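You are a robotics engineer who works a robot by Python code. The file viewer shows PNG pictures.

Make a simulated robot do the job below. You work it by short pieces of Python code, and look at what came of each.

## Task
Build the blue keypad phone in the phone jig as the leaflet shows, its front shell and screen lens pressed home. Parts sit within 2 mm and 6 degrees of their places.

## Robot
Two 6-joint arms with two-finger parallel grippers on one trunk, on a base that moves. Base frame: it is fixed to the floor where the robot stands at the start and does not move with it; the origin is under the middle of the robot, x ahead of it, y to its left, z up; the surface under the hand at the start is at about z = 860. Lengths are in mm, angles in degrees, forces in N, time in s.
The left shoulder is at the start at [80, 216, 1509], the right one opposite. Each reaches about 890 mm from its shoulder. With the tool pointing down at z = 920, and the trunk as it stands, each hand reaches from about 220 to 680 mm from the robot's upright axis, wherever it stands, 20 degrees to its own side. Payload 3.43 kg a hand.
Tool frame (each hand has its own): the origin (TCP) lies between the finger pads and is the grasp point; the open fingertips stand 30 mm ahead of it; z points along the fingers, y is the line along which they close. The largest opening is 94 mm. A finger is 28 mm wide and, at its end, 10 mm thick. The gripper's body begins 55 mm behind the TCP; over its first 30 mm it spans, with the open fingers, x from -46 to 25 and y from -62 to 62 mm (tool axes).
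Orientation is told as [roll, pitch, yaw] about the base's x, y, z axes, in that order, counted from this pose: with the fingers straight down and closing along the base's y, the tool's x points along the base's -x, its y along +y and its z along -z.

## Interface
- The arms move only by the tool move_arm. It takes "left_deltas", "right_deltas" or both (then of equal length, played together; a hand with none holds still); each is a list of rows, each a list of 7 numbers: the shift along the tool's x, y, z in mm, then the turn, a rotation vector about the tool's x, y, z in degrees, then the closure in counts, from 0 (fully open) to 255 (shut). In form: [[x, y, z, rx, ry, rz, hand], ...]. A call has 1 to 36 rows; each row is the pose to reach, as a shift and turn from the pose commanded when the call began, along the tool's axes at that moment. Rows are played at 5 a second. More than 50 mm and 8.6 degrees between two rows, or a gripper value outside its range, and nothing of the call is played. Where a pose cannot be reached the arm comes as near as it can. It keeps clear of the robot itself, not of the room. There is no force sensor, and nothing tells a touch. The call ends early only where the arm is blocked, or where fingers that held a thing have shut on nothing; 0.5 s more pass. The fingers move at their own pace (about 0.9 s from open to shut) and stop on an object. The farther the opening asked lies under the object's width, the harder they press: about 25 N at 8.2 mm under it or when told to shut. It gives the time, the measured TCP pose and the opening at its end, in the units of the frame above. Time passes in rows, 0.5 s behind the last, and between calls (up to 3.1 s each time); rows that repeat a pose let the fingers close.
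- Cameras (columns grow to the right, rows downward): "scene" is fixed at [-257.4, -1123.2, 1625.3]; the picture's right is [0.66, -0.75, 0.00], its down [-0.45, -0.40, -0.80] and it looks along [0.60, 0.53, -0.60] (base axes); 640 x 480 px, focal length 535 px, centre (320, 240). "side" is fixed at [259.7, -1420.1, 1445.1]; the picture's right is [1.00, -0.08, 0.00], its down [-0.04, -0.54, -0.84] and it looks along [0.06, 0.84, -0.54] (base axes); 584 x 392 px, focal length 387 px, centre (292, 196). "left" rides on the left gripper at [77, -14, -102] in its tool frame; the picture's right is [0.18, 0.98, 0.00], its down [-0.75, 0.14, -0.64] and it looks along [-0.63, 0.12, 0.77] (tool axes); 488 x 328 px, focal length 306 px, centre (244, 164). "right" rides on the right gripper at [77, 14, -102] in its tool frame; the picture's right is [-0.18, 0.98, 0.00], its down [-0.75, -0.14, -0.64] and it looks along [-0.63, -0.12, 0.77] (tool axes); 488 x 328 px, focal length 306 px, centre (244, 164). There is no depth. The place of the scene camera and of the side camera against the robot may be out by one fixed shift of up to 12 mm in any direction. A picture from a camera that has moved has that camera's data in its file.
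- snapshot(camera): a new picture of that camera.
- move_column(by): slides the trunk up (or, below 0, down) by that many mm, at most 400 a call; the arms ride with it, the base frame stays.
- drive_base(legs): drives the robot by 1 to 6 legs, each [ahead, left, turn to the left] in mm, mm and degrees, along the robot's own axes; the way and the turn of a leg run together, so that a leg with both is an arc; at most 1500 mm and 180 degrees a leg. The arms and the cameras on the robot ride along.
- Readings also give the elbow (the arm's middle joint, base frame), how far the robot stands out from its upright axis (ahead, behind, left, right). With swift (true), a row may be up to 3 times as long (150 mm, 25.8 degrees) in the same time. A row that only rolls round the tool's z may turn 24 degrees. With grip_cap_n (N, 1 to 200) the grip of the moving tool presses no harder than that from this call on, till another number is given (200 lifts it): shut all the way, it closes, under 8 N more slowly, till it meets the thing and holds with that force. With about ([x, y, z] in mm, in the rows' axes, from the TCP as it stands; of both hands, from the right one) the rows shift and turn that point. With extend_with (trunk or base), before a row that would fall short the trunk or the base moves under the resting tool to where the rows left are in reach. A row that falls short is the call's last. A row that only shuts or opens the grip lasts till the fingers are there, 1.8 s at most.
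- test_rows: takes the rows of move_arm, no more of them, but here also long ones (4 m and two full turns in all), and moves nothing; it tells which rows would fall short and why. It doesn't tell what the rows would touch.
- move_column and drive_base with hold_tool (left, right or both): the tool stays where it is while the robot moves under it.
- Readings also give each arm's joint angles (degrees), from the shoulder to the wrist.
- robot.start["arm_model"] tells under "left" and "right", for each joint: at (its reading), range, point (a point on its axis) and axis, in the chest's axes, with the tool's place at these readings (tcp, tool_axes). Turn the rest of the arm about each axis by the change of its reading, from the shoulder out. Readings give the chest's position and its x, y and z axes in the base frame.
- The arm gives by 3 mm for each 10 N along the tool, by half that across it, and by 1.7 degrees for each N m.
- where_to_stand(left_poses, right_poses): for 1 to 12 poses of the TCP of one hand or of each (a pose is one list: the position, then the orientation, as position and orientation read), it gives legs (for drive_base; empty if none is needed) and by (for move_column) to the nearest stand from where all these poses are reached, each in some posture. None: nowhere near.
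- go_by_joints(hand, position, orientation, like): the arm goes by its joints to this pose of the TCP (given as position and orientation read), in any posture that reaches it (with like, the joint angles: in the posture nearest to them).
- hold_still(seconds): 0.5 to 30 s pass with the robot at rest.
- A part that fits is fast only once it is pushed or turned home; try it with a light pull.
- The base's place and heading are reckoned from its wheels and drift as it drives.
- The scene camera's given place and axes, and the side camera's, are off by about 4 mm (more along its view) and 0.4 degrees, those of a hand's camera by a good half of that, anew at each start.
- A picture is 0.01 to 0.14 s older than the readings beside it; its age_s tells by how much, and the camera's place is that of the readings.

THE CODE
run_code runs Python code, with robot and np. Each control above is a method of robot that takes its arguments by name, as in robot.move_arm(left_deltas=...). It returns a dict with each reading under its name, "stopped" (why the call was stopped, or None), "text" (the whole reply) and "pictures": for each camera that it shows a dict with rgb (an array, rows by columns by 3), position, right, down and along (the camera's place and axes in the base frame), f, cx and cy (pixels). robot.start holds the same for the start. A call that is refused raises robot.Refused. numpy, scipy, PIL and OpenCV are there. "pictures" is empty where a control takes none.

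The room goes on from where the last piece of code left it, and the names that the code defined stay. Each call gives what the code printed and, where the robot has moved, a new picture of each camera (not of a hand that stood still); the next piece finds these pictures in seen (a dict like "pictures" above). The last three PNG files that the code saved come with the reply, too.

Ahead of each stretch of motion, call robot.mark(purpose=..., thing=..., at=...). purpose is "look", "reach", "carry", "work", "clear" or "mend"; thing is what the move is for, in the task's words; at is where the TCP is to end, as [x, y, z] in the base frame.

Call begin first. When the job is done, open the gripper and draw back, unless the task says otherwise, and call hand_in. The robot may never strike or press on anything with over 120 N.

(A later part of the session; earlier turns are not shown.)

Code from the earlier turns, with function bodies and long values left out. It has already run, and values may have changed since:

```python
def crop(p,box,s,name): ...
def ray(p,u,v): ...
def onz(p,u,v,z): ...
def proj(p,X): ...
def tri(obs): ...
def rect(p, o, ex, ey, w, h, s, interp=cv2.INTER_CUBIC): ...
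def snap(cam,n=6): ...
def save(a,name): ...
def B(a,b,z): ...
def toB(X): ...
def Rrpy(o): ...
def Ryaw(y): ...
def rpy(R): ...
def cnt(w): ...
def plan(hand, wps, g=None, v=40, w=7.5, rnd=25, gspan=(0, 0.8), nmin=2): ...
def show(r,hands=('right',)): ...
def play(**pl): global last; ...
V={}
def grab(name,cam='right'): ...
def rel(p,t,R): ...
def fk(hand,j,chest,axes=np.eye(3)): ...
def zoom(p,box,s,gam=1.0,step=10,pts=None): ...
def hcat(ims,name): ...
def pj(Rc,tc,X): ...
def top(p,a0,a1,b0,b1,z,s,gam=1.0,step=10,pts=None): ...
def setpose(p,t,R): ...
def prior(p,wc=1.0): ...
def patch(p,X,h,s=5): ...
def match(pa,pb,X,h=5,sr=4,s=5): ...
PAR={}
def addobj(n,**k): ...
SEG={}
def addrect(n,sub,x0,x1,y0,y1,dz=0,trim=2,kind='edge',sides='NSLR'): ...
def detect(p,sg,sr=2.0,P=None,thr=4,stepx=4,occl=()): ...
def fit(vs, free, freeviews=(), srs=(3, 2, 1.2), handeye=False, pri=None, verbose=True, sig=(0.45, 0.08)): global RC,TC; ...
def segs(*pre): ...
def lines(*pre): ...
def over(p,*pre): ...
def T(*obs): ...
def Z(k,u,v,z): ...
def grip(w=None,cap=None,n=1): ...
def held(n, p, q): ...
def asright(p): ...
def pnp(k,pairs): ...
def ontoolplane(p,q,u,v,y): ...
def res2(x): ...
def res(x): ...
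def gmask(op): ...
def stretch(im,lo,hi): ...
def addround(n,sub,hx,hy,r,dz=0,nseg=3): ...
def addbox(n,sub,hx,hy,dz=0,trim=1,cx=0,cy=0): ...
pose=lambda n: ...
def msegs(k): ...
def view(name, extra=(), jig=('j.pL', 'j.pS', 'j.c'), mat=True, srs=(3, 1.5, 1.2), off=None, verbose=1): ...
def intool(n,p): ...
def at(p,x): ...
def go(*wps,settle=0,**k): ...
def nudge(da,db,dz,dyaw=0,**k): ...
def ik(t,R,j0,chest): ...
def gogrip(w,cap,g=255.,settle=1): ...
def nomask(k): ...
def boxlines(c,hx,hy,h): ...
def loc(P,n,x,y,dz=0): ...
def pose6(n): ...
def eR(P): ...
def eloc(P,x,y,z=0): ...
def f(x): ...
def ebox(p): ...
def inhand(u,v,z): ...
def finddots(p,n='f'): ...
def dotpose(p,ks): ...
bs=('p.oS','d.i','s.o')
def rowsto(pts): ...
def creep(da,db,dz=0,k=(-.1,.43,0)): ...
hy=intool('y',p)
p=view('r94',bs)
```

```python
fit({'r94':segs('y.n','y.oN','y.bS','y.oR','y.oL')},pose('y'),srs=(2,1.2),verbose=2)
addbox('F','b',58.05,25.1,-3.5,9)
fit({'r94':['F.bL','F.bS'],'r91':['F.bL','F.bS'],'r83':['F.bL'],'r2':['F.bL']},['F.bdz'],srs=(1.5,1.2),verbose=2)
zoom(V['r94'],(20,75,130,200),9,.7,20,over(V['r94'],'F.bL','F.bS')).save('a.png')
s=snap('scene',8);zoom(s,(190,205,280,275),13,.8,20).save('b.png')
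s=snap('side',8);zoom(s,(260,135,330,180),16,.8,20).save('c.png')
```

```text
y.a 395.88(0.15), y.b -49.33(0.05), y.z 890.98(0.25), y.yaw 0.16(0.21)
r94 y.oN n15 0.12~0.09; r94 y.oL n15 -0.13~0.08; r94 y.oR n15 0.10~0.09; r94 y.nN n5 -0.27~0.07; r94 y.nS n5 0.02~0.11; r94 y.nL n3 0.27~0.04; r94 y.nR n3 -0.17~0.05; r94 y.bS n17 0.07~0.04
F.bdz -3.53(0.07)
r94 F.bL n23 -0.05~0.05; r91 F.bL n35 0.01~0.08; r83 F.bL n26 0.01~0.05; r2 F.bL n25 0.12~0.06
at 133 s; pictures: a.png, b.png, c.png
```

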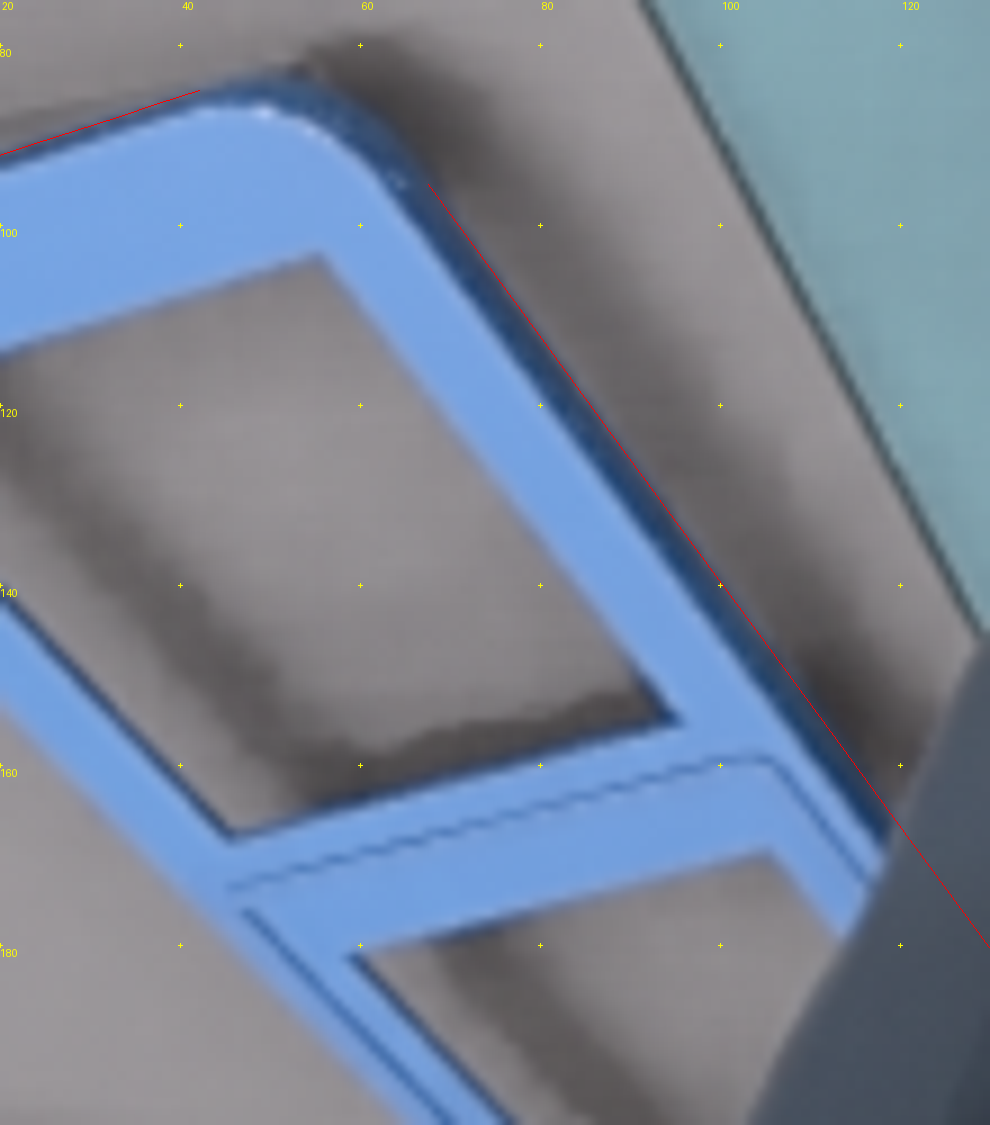

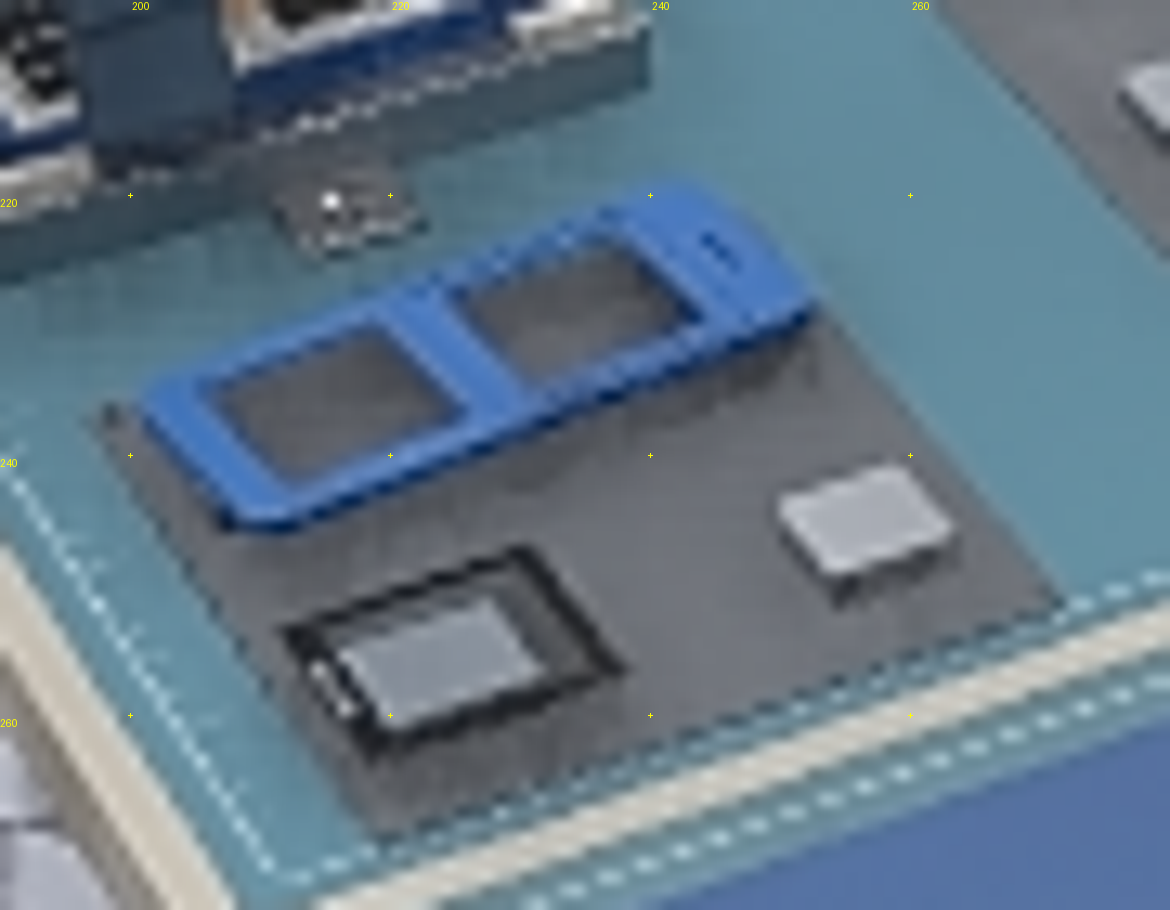

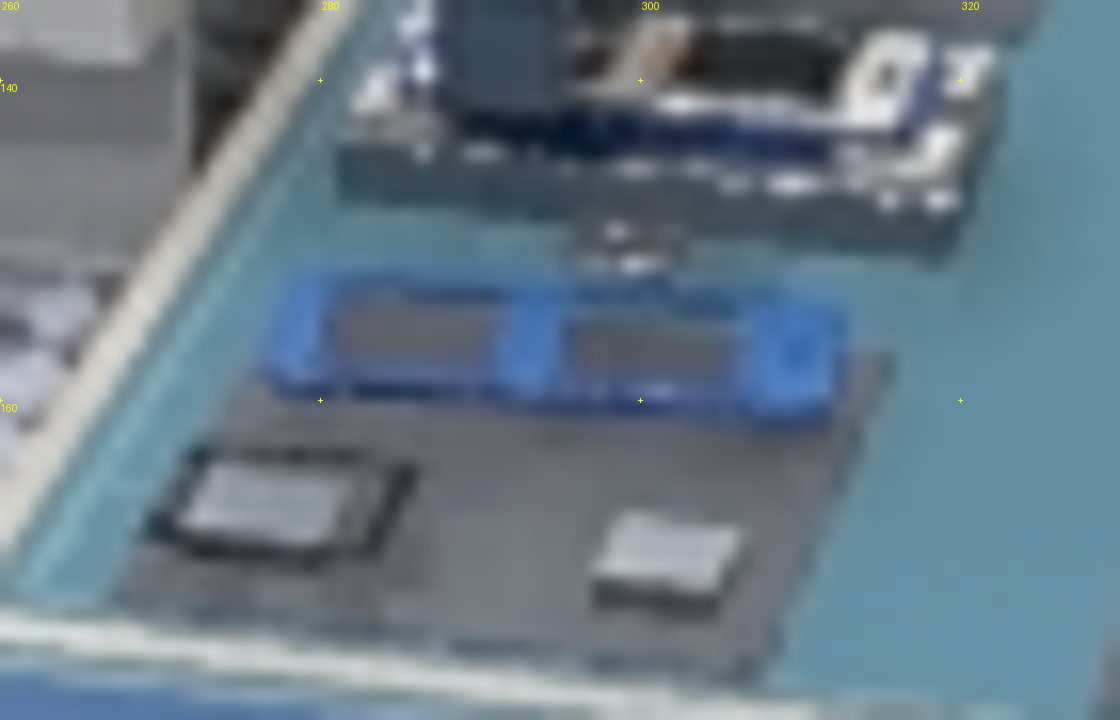

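```python
addobj('y',a=396.62,b=-49.45,z=889.7,yaw=.1)
G=loc(PAR,'F',-8,0);print(G)
robot.mark(purpose='reach',thing='front shell',at=B(G[0],G[1],901).round().tolist())
go((397,-50,938),(G[0],G[1]+4,936,-11.63),(G[0]-.2,G[1],902.2,-11.63),v=28,rnd=14,settle=1)
p=view('r95',('F.k','F.w','F.oR','F.oL','F.oS'),off=(0,0,-.4))
fit({'r94':segs('y.n','y.oN','y.oR','y.oL'),'r95':segs('y.n','y.oN','y.oL')},pose('y'),srs=(2,1.2),verbose=2)
zoom(p,(0,0,488,328),3,.7,40,over(p,'F.k','F.w','F.o','y.n','y.o')).save('a.png')
print(intool('F',p),rpy(p['Rt']))
```

```text
[ 418.73010723 -162.67971296  873.78388267]
right t 135.3 B [ 419.16 -164.21  901.2 ] cmdB [ 418.53 -162.68  902.2 ] ori [0.3, -0.1, -11.9] cmd [  0.     0.   -11.63] open 61.7 j [14.8, -12.7, 0.0, 108.3, 0.2, -95.6, -2.9] chest z 1473.0 stopped None

r95 [ 418.09 -163.72  901.2 ] [  0.28   0.08 -11.91] vs cmd [-0.44 -1.04 -1.  ] sd [0.05 0.04 0.06]
y.a 395.83(0.26), y.b -49.32(0.07), y.z 891.11(0.36), y.yaw 0.34(0.23)
r94 y.oN n15 0.05~0.10; r94 y.oL n15 -0.11~0.12; r94 y.oR n15 0.04~0.09; r94 y.nN n5 -0.33~0.05; r94 y.nS n5 -0.07~0.08; r94 y.nL n3 0.35~0.01; r94 y.nR n3 -0.10~0.02; r95 y.oN n3 0.32~0.01
[-8.78498746  0.87149462 27.41068704] [  0.28495824   0.07952095 -11.91467343]
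at 135 s; pictures: scene, right, side, a.png
```

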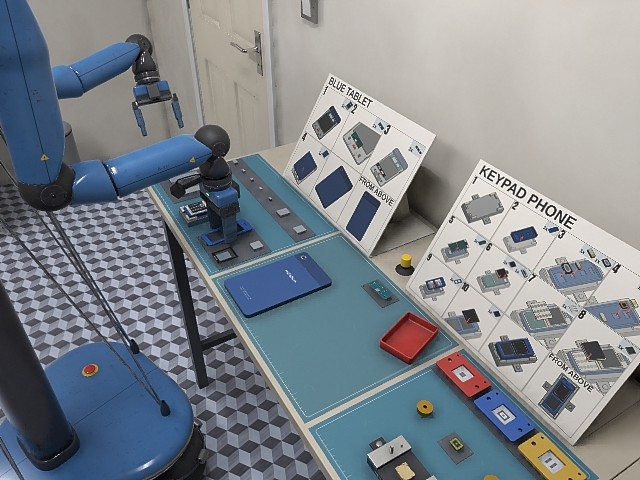

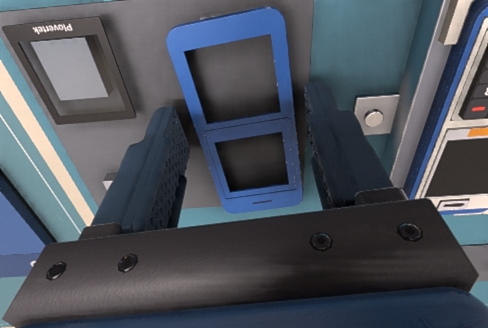

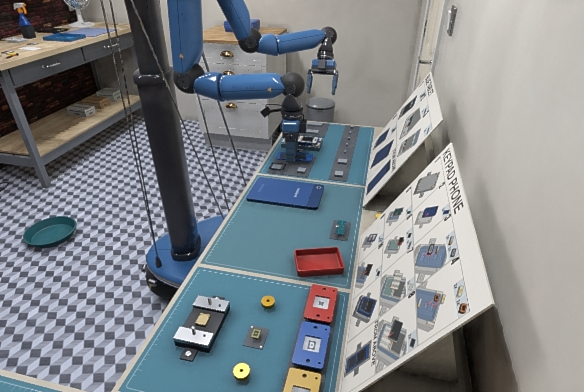

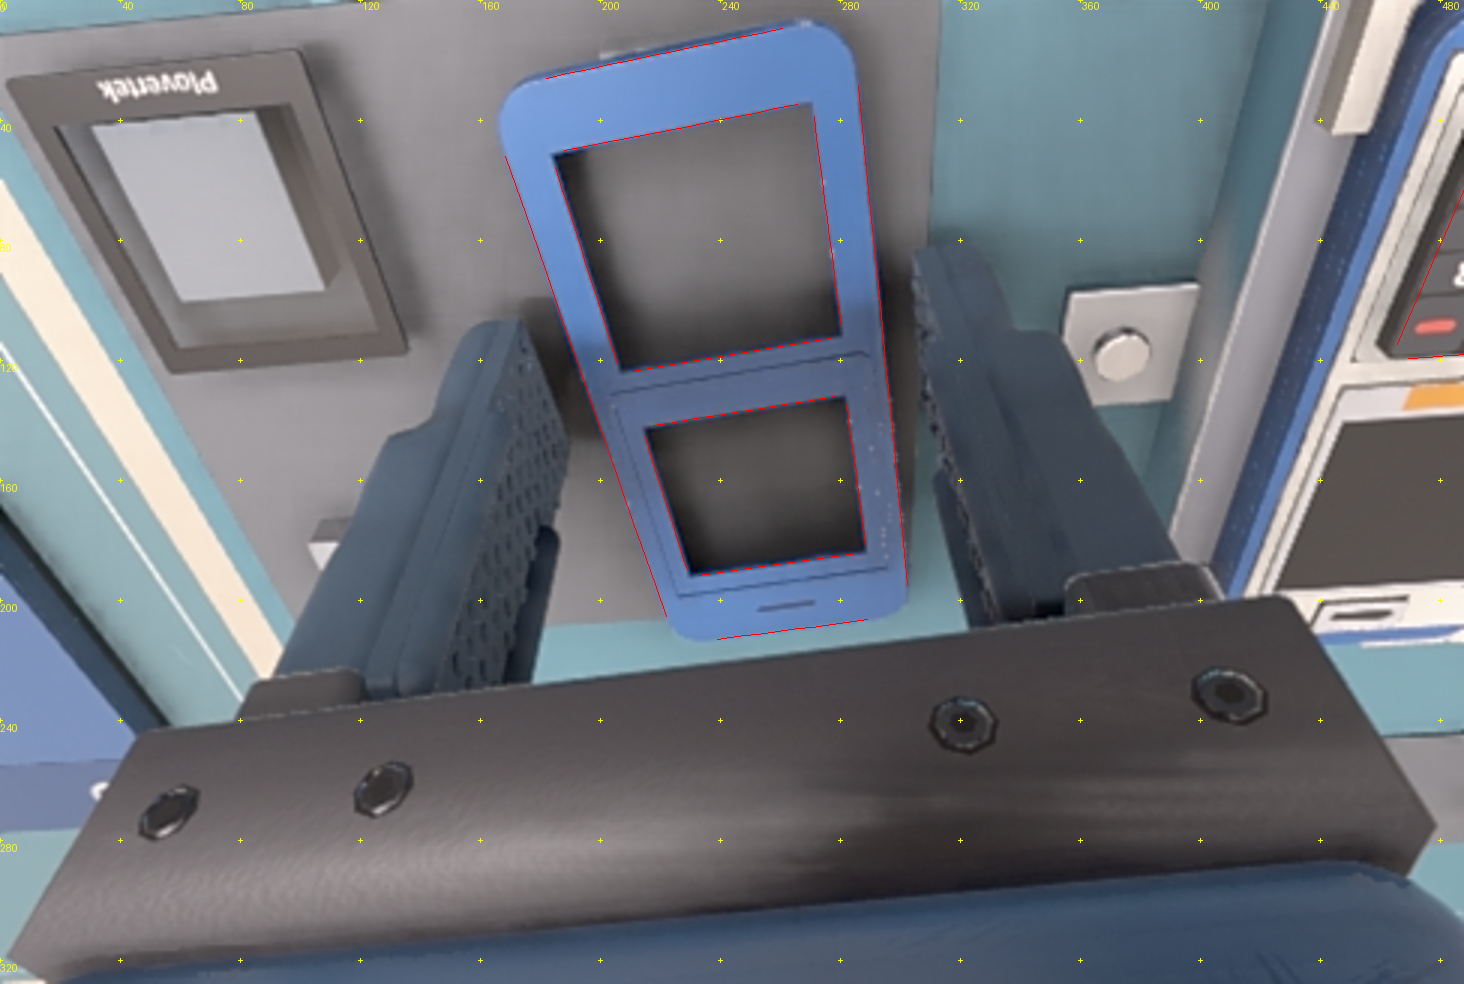

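```python
addobj('y',a=396.62,b=-49.45,z=889.7,yaw=.1)
p=V['r95']
hcat([zoom(p,(430,0,488,150),8,.6,20),zoom(p,(430,0,488,150),8,.6,20,over(p,'y.oR','y.oN','y.bR','y.bN','p.oR','s.oR','d.i'))],'a.png')
zoom(grab('lx','left'),(170,160,290,215),12,0.8,20).save('b.png')
fit({'r94':segs('y.n','y.oN','y.oR','y.oL'),'r95':segs('y.oR')},pose('y'),srs=(1.5,1.2),verbose=2)
```

```text
y.a 396.57(0.09), y.b -49.54(0.05), y.z 889.95(0.09), y.yaw 0.51(0.27)
r94 y.oN n15 0.20~0.22; r94 y.oL n15 -0.67~0.17; r94 y.oR n15 0.20~0.12; r94 y.nN n5 -0.14~0.06; r94 y.nS n5 -0.01~0.07; r94 y.nL n3 0.17~0.00; r94 y.nR n3 -0.07~0.03; r95 y.oR n9 0.01~0.07
at 135 s; pictures: a.png, b.png
```

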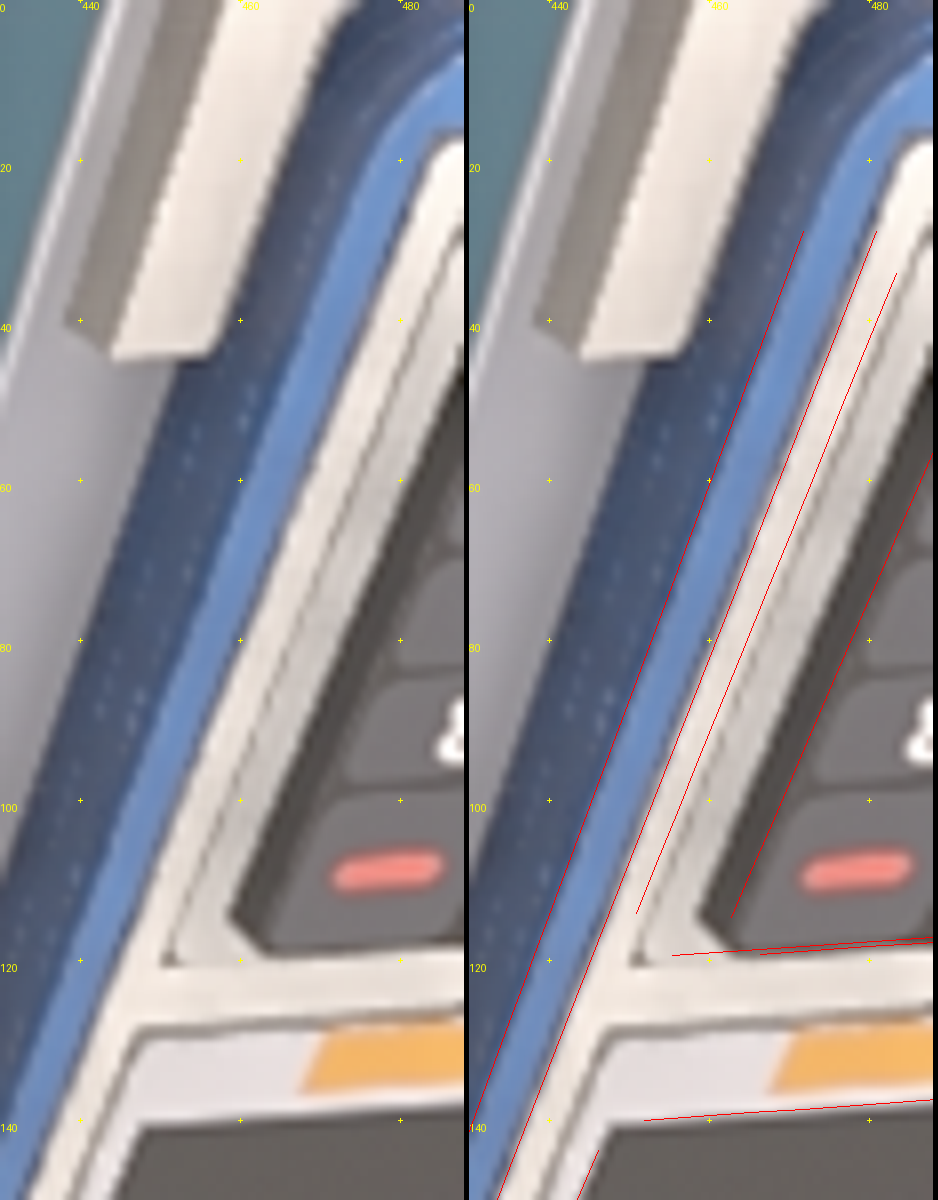

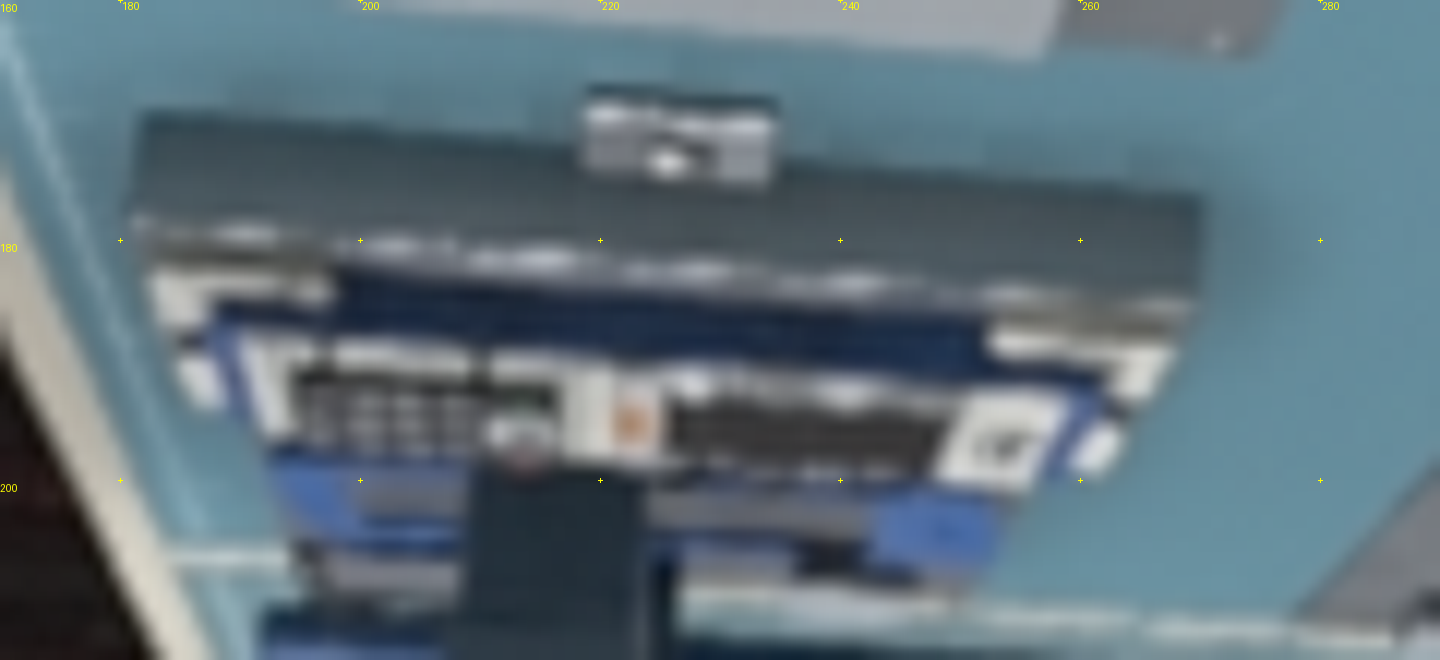

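```python
gogrip((418.53,-162.0,901.9,-11.63),24)
p=view('r96',('p.oR','s.oR','d.i'))
F0={k:PAR[k] for k in pose('F')}
fit({'r96':segs('F.k','F.w','F.oS','F.oN','F.oR','F.oL')},pose6('F'),srs=(2,1.2),verbose=2)
print(intool('F',p),rpy(p['Rt']))
zoom(p,(140,0,360,240),5,.7,40,over(p,'F.k','F.w','F.o')).save('a.png')
```

```text
right t 136.9 B [ 419.77 -162.54  900.  ] cmdB [ 418.53 -162.    901.9 ] ori [0.2, 0.0, -11.6] cmd [  0.     0.   -11.63] open 49.6 j [14.6, -12.5, 0.0, 108.0, 0.2, -95.6, -3.1] chest z 1473.0 stopped None

r96 [ 418.8  -162.84  900.8 ] [  0.07   0.02 -11.64] vs cmd [ 0.27 -0.84 -1.1 ] sd [0.07 0.06 0.05]
F.a 426.47(0.08), F.b -161.72(0.04), F.z 874.35(0.15), F.yaw 6.28(0.06), F.ta 0.28(0.12), F.tb 0.32(0.34)
r96 F.oN n16 -0.09~0.06; r96 F.oS n16 -0.17~0.05; r96 F.oL n16 0.19~0.15; r96 F.oR n30 0.01~0.13; r96 F.kN n16 0.18~0.06; r96 F.kS n16 0.03~0.03; r96 F.kL n16 -0.10~0.09; r96 F.kR n16 -0.04~0.07; r96 F.wN n15 0.01~0.07; r96 F.wS n15 0.11~0.05; r96 F.wL n16 0.07~0.06; r96 F.wR n16 -0.08~0.07
[-7.76176535  0.22841215 26.44503541] [  0.06775892   0.02247032 -11.63838851]
at 137 s; pictures: scene, right, side, a.png
```

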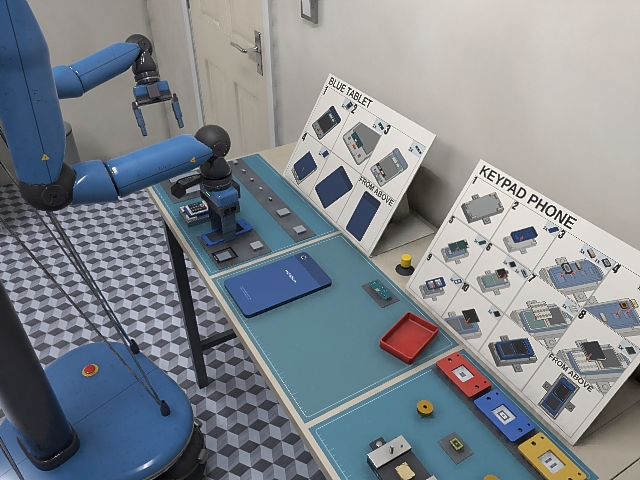

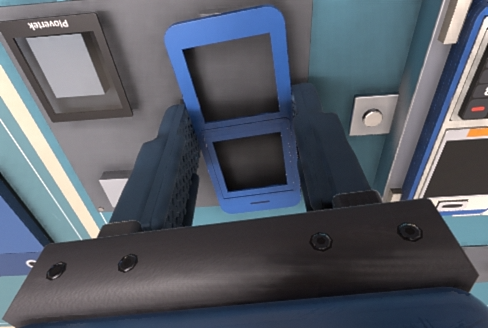

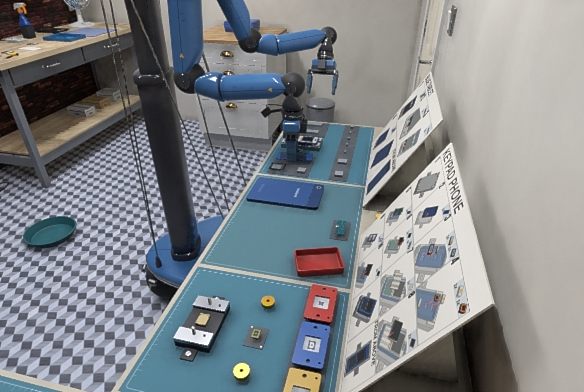

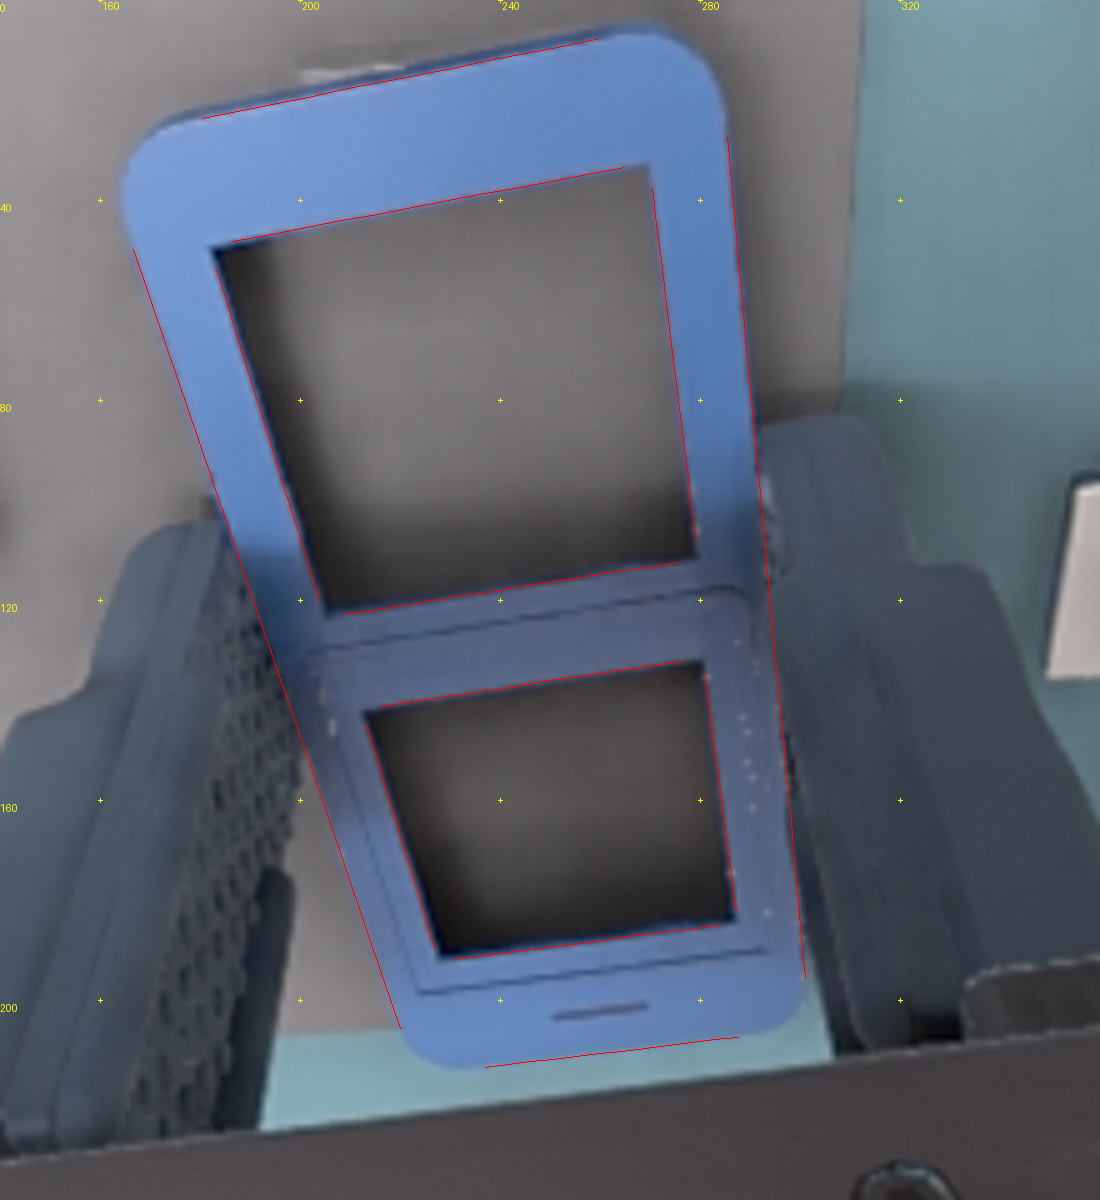

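```python
PAR['F.ta']=0.;PAR['F.tb']=0.
FS=('F.k','F.w','F.oS','F.oN','F.oR','F.oL')
fit({'r96':segs(*FS)},pose('F'),srs=(1.5,1.2));hF=intool('F',V['r96']);print(hF)
robot.mark(purpose='carry',thing='front shell',at=B(418.2,-49.2,915.5).round().tolist())
go((418.53,-162,936,-11.63),(418.1,-49.3,936,-17.6),(418.1,-49.2,920.2,-17.6),v=24,rnd=11,settle=4)
p=view('r97',off=(.3,-.2,-.6))
held('F',p,V['r96'])
zoom(p,(0,0,488,328),3,.7,40,over(p,'F.k','F.w','F.o','j.pL','j.pS','j.c','y.n','d.i','s.oS')).save('a.png')
zoom(grab('lx','left'),(170,160,290,215),12,0.8,20).save('b.png')
```

```text
F.a 426.33(0.06), F.b -161.69(0.04), F.z 874.61(0.10), F.yaw 6.25(0.06)
[-7.62567805  0.27541728 26.1853992 ]
right t 139.6 B [419.02 -49.54 922.  ] cmdB [418.1 -49.2 920.2] ori [0.0, 0.0, -17.4] cmd [  0.    0.  -17.6] open 49.6 j [-7.3, -8.0, 0.0, 107.5, -0.1, -99.5, 24.6] chest z 1473.0 stopped None

r97 [418.71 -49.63 919.85] [ -0.12   0.   -17.45] vs cmd [ 0.61 -0.43 -0.35] sd [0.1  0.05 0.09]
pred [426.33 -49.33 893.67] 0.44
at 140 s; pictures: scene, right, side, a.png, b.png
```

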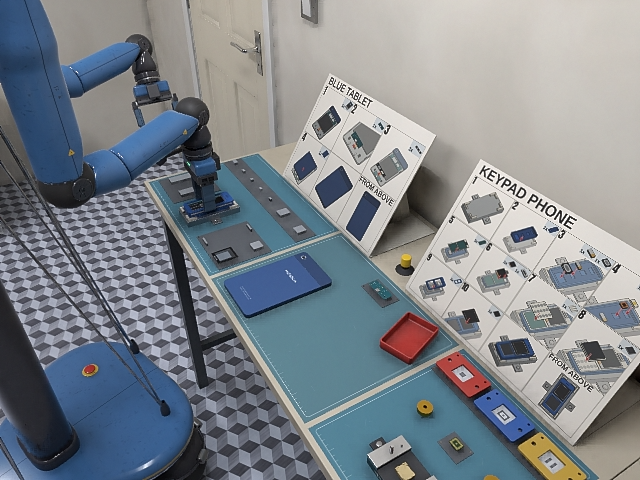

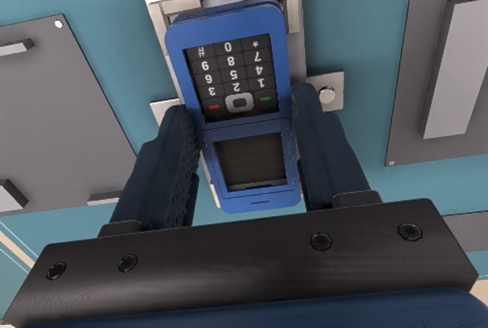

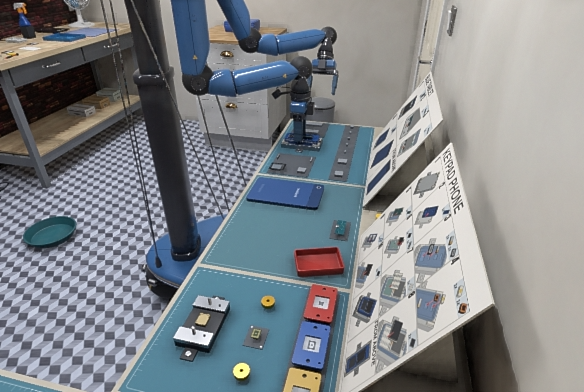

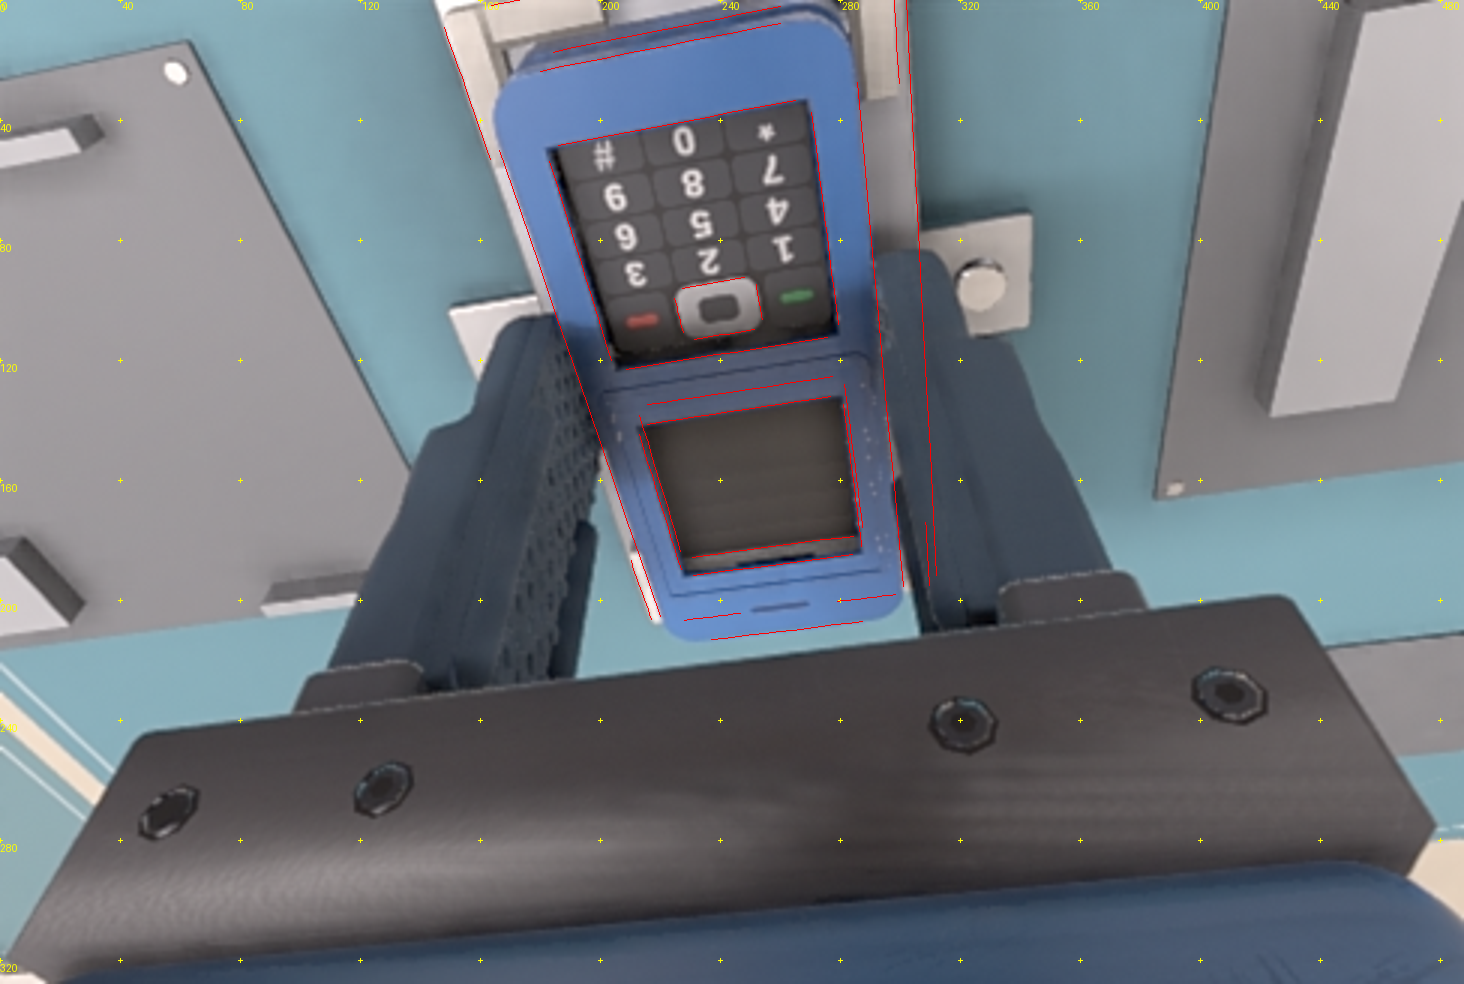

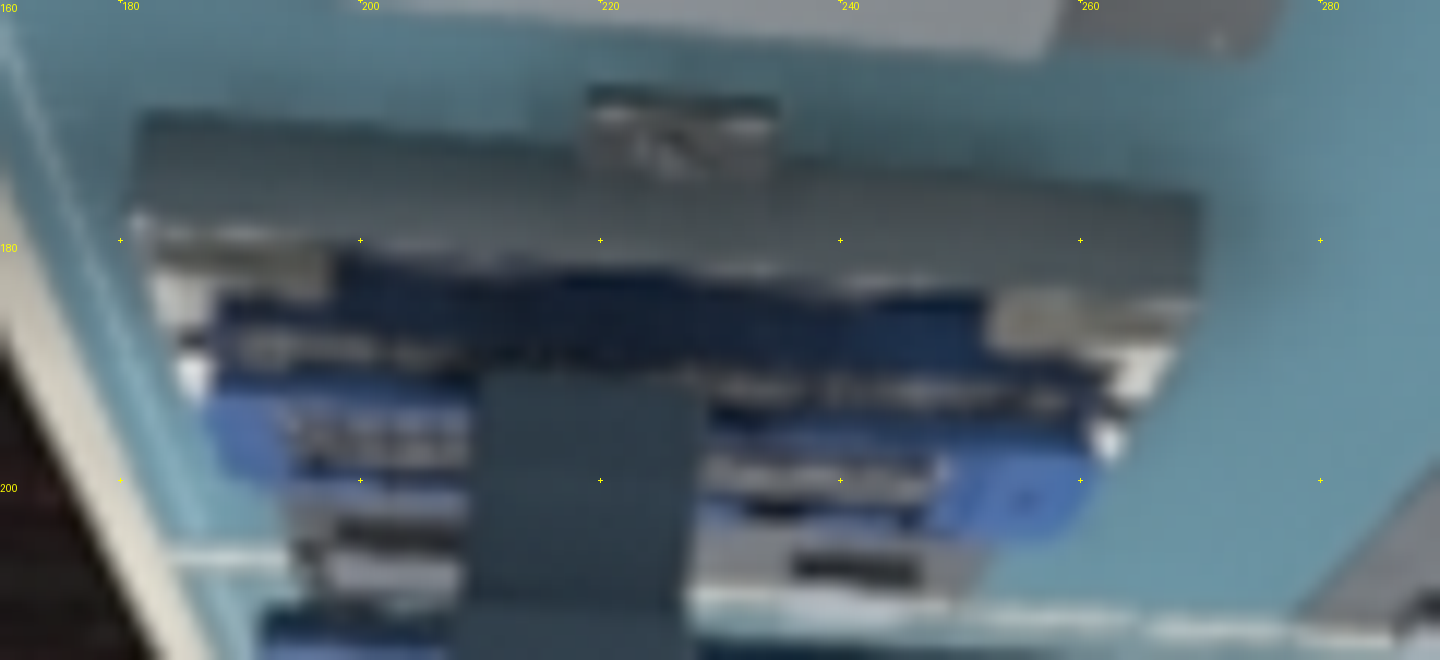

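```python
print(sorted(set(s[:3] for s in SEG)))
k='r97'
for nm,(u,v,z) in dict(tR=(63.5,14,862.3),tL=(386,166,862.3),tL2=(409,1,862.3),tL3=(487,154.5,862.3),earL1=(344,71,864),earL2=(343,108.5,864),earR=(150,102.5,864),post1=(424,138.5,870.25),post2=(465,134,870.25),post3=(455,4.5,870.25),tRn=(1,215,862.3),tRn2=(110,201,862.3),tRl=(135,152,862.3),tRs=(1,26,862.3)).items(): print(nm,Z(k,u,v,z).round(1))
```

```text
['F.b', 'F.k', 'F.o', 'F.w', 'Tm.', 'c.i', 'c.o', 'd.i', 'd.o', 'e.b', 'e.o', 'ep.', 'f.o', 'g.o', 'j.c', 'j.p', 'k.o', 'k.w', 'l.o', 'lp.', 'm.k', 'm.w', 'p.d', 'p.e', 'p.k', 'p.o', 's.b', 's.o', 's.p', 'v.o', 'vp.', 'y.b', 'y.n', 'y.o']
tR [ 361.7 -128.2  862.3]
tL [489.3  37.9 862.3]
tL2 [384.9  36.3 862.3]
tL3 [490.4 102.9 862.3]
earL1 [414.    6.7 864. ]
earL2 [437.3   6.9 864. ]
earR [ 413.9 -103.7  864. ]
post1 [463.   54.4 870.2]
post2 [463.8  78.  870.2]
post3 [387.6  53.6 870.2]
tRn [ 489.7 -258.9  862.3]
tRn2 [ 489.5 -165.6  862.3]
tRl [ 448.  -127.8  862.3]
tRs [ 361.4 -162.   862.3]
at 140 s; pictures: none, as the robot has not moved
```

```python
print(segs('j.'))
p=V['r97']
fit({'r97':msegs('r97')+['j.pL','d.iN']+segs('y.n')+[s for s in segs('j.c')]},[],['r97'],srs=(1.5,1.2),sig=(.8,.08),verbose=2)
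held('F',p,V['r97'])
fit({'r97':segs(*FS)},pose6('F'),srs=(2,1.2),verbose=2);print(intool('F',p))
PAR['F.ta']=0.;PAR['F.tb']=0.
fit({'r97':segs(*FS)},pose('F'),srs=(2,1.2));print(intool('F',p))
zoom(p,(140,0,320,125),8,.6,40).save('a.png')
```

```text
['j.pS', 'j.pL', 'j.pR', 'j.ca11', 'j.cb11', 'j.ca1-1', 'j.cb1-1', 'j.ca-11', 'j.cb-11', 'j.ca-1-1', 'j.cb-1-1', 'j.pN']

r97 [418.74 -49.64 919.88] [ -0.11   0.01 -17.45] vs cmd [ 0.64 -0.44 -0.32] sd [0.06 0.04 0.08]
r97 m.wR n18 0.07~0.03; r97 Tm.tlNtop n29 0.05~0.07; r97 Tm.tlRnear n35 -0.06~0.07; r97 Tm.trNtop n44 -0.16~0.06; r97 Tm.trSnear n9 0.08~0.03; r97 Tm.trLnear n9 -0.08~0.04; r97 Tm.stNtop n3 -0.12~0.05; r97 Tm.stSnear n4 0.03~0.03; r97 j.pL n16 -0.26~0.07; r97 d.iN n16 0.00~0.06; r97 y.nN n5 0.05~0.05; r97 y.nS n5 -0.15~0.04; r97 y.nL n3 0.10~0.02; r97 y.nR n3 -0.09~0.01; r97 j.cb1-1 n9 -0.05~0.01; r97 j.cb-11 n5 -0.45~0.05; r97 j.cb-1-1 n9 -0.19~0.03
pred [426.33 -49.33 893.67] 0.44
F.a 426.57(0.08), F.b -49.42(0.04), F.z 893.37(0.15), F.yaw 0.46(0.06), F.ta 0.25(0.12), F.tb 0.14(0.34)
r97 F.oN n16 -0.09~0.05; r97 F.oS n16 0.02~0.16; r97 F.oL n16 0.14~0.14; r97 F.oR n29 -0.23~0.06; r97 F.kN n16 0.08~0.06; r97 F.kS n15 -0.08~0.02; r97 F.kL n16 -0.15~0.07; r97 F.kR n16 0.00~0.16; r97 F.wN n15 0.10~0.08; r97 F.wS n15 0.04~0.03; r97 F.wL n16 0.09~0.10; r97 F.wR n16 0.27~0.08
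[-7.83228771  0.19156735 26.49878543]
F.a 426.44(0.06), F.b -49.40(0.04), F.z 893.63(0.10), F.yaw 0.44(0.06)
[-7.69869258  0.21421262 26.24796748]
at 140 s; pictures: a.png
```

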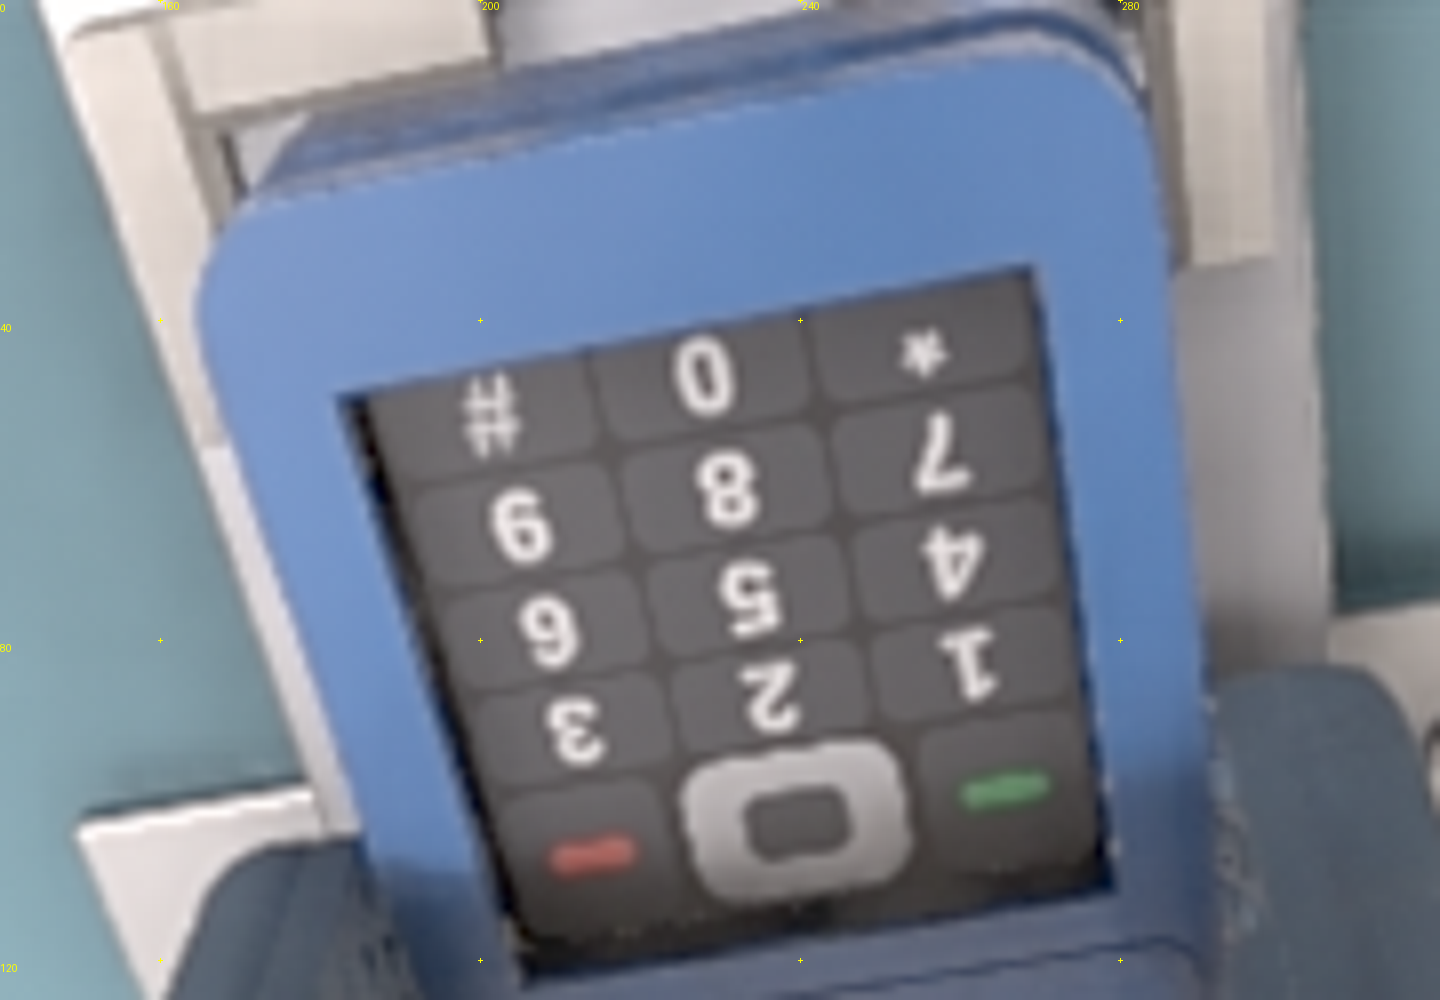

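```python
def viewF(n,off=None):
    p=view(n,('j.pL','j.cb1-1','j.cb-1-1','j.cb-11','y.n'),jig=(),off=off)
    X=at(p,hF);print('by hand',X.round(2));addobj('F',a=X[0],b=X[1],z=X[2],yaw=rpy(p['Rt'])[2]+17.9,ta=0,tb=0)
    fit({n:segs('F.w','F.oS','F.oN','F.oR','F.oL','F.kS','F.kR','F.kL')},pose6('F'),srs=(2,1.2));print('in tool',intool('F',p).round(2))
    return p
hF=np.array([-7.9,.19,26.7])
nudge(-.45,.3,-2.4,settle=2)
p=viewF('r98')
zoom(p,(140,0,320,230),5,.6,40).save('a.png')
```

```text
right t 140.5 B [418.71 -48.91 917.5 ] cmdB [417.65 -48.9  917.8 ] ori [0.0, 0.0, -17.4] cmd [  0.    0.  -17.6] open 49.6 j [-7.4, -8.1, 0.0, 107.1, -0.1, -99.0, 24.8] chest z 1473.0 stopped None

r98 [418.11 -49.15 917.11] [ -0.11   0.01 -17.44] vs cmd [ 0.46 -0.25 -0.69] sd [0.06 0.04 0.08]
by hand [426.   -48.93 890.4 ]
F.a 425.86(0.08), F.b -48.96(0.04), F.z 890.76(0.16), F.yaw 0.48(0.06), F.ta 0.21(0.13), F.tb 0.30(0.39)
in tool [-7.76  0.16 26.34]
at 141 s; pictures: scene, side, a.png
```

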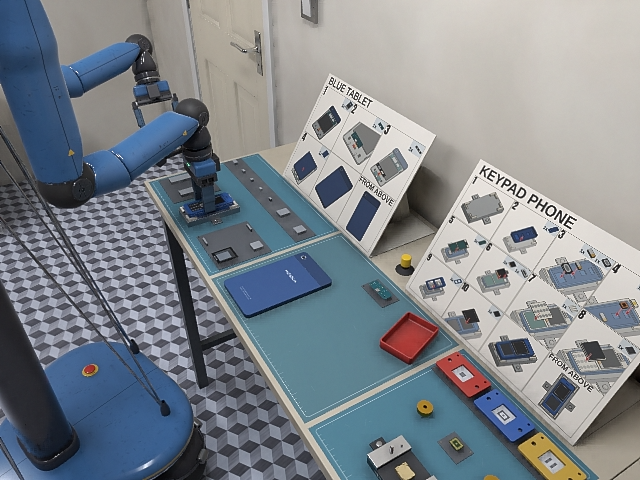

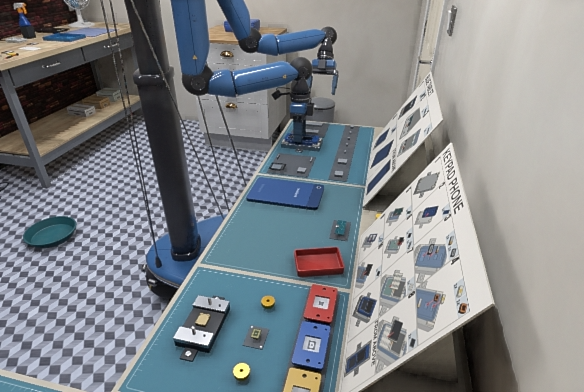

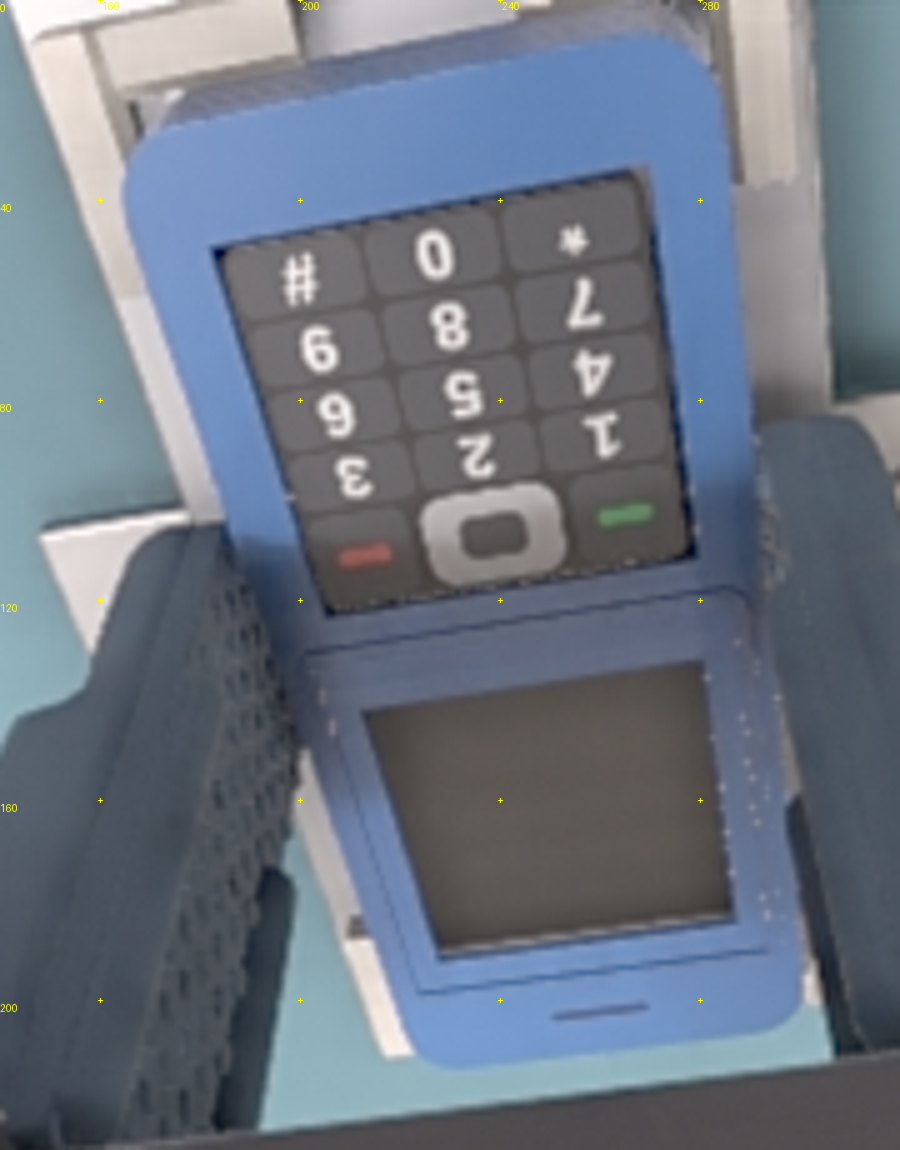

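```python
nudge(.1,-.03,-2.4,settle=2)
p=viewF('r99')
zoom(p,(140,0,320,230),5,.6,40).save('a.png')
zoom(grab('l99','left'),(170,160,290,215),12,0.7,20).save('b.png')
```

```text
right t 141.4 B [419.44 -47.93 917.  ] cmdB [417.75 -48.93 915.4 ] ori [0.0, -0.1, -17.4] cmd [  0.    0.  -17.6] open 49.6 j [-7.4, -8.1, 0.0, 106.8, -0.1, -98.8, 24.8] chest z 1473.1 stopped None

r99 [418.23 -49.09 916.13] [ -0.11  -0.06 -17.46] vs cmd [ 0.48 -0.16  0.73] sd [0.07 0.04 0.08]
by hand [426.16 -48.87 889.44]
F.a 426.00(0.09), F.b -48.91(0.04), F.z 889.85(0.17), F.yaw 0.47(0.06), F.ta 0.23(0.13), F.tb 0.25(0.39)
in tool [-7.74  0.15 26.29]
at 141 s; pictures: scene, side, a.png, b.png
```

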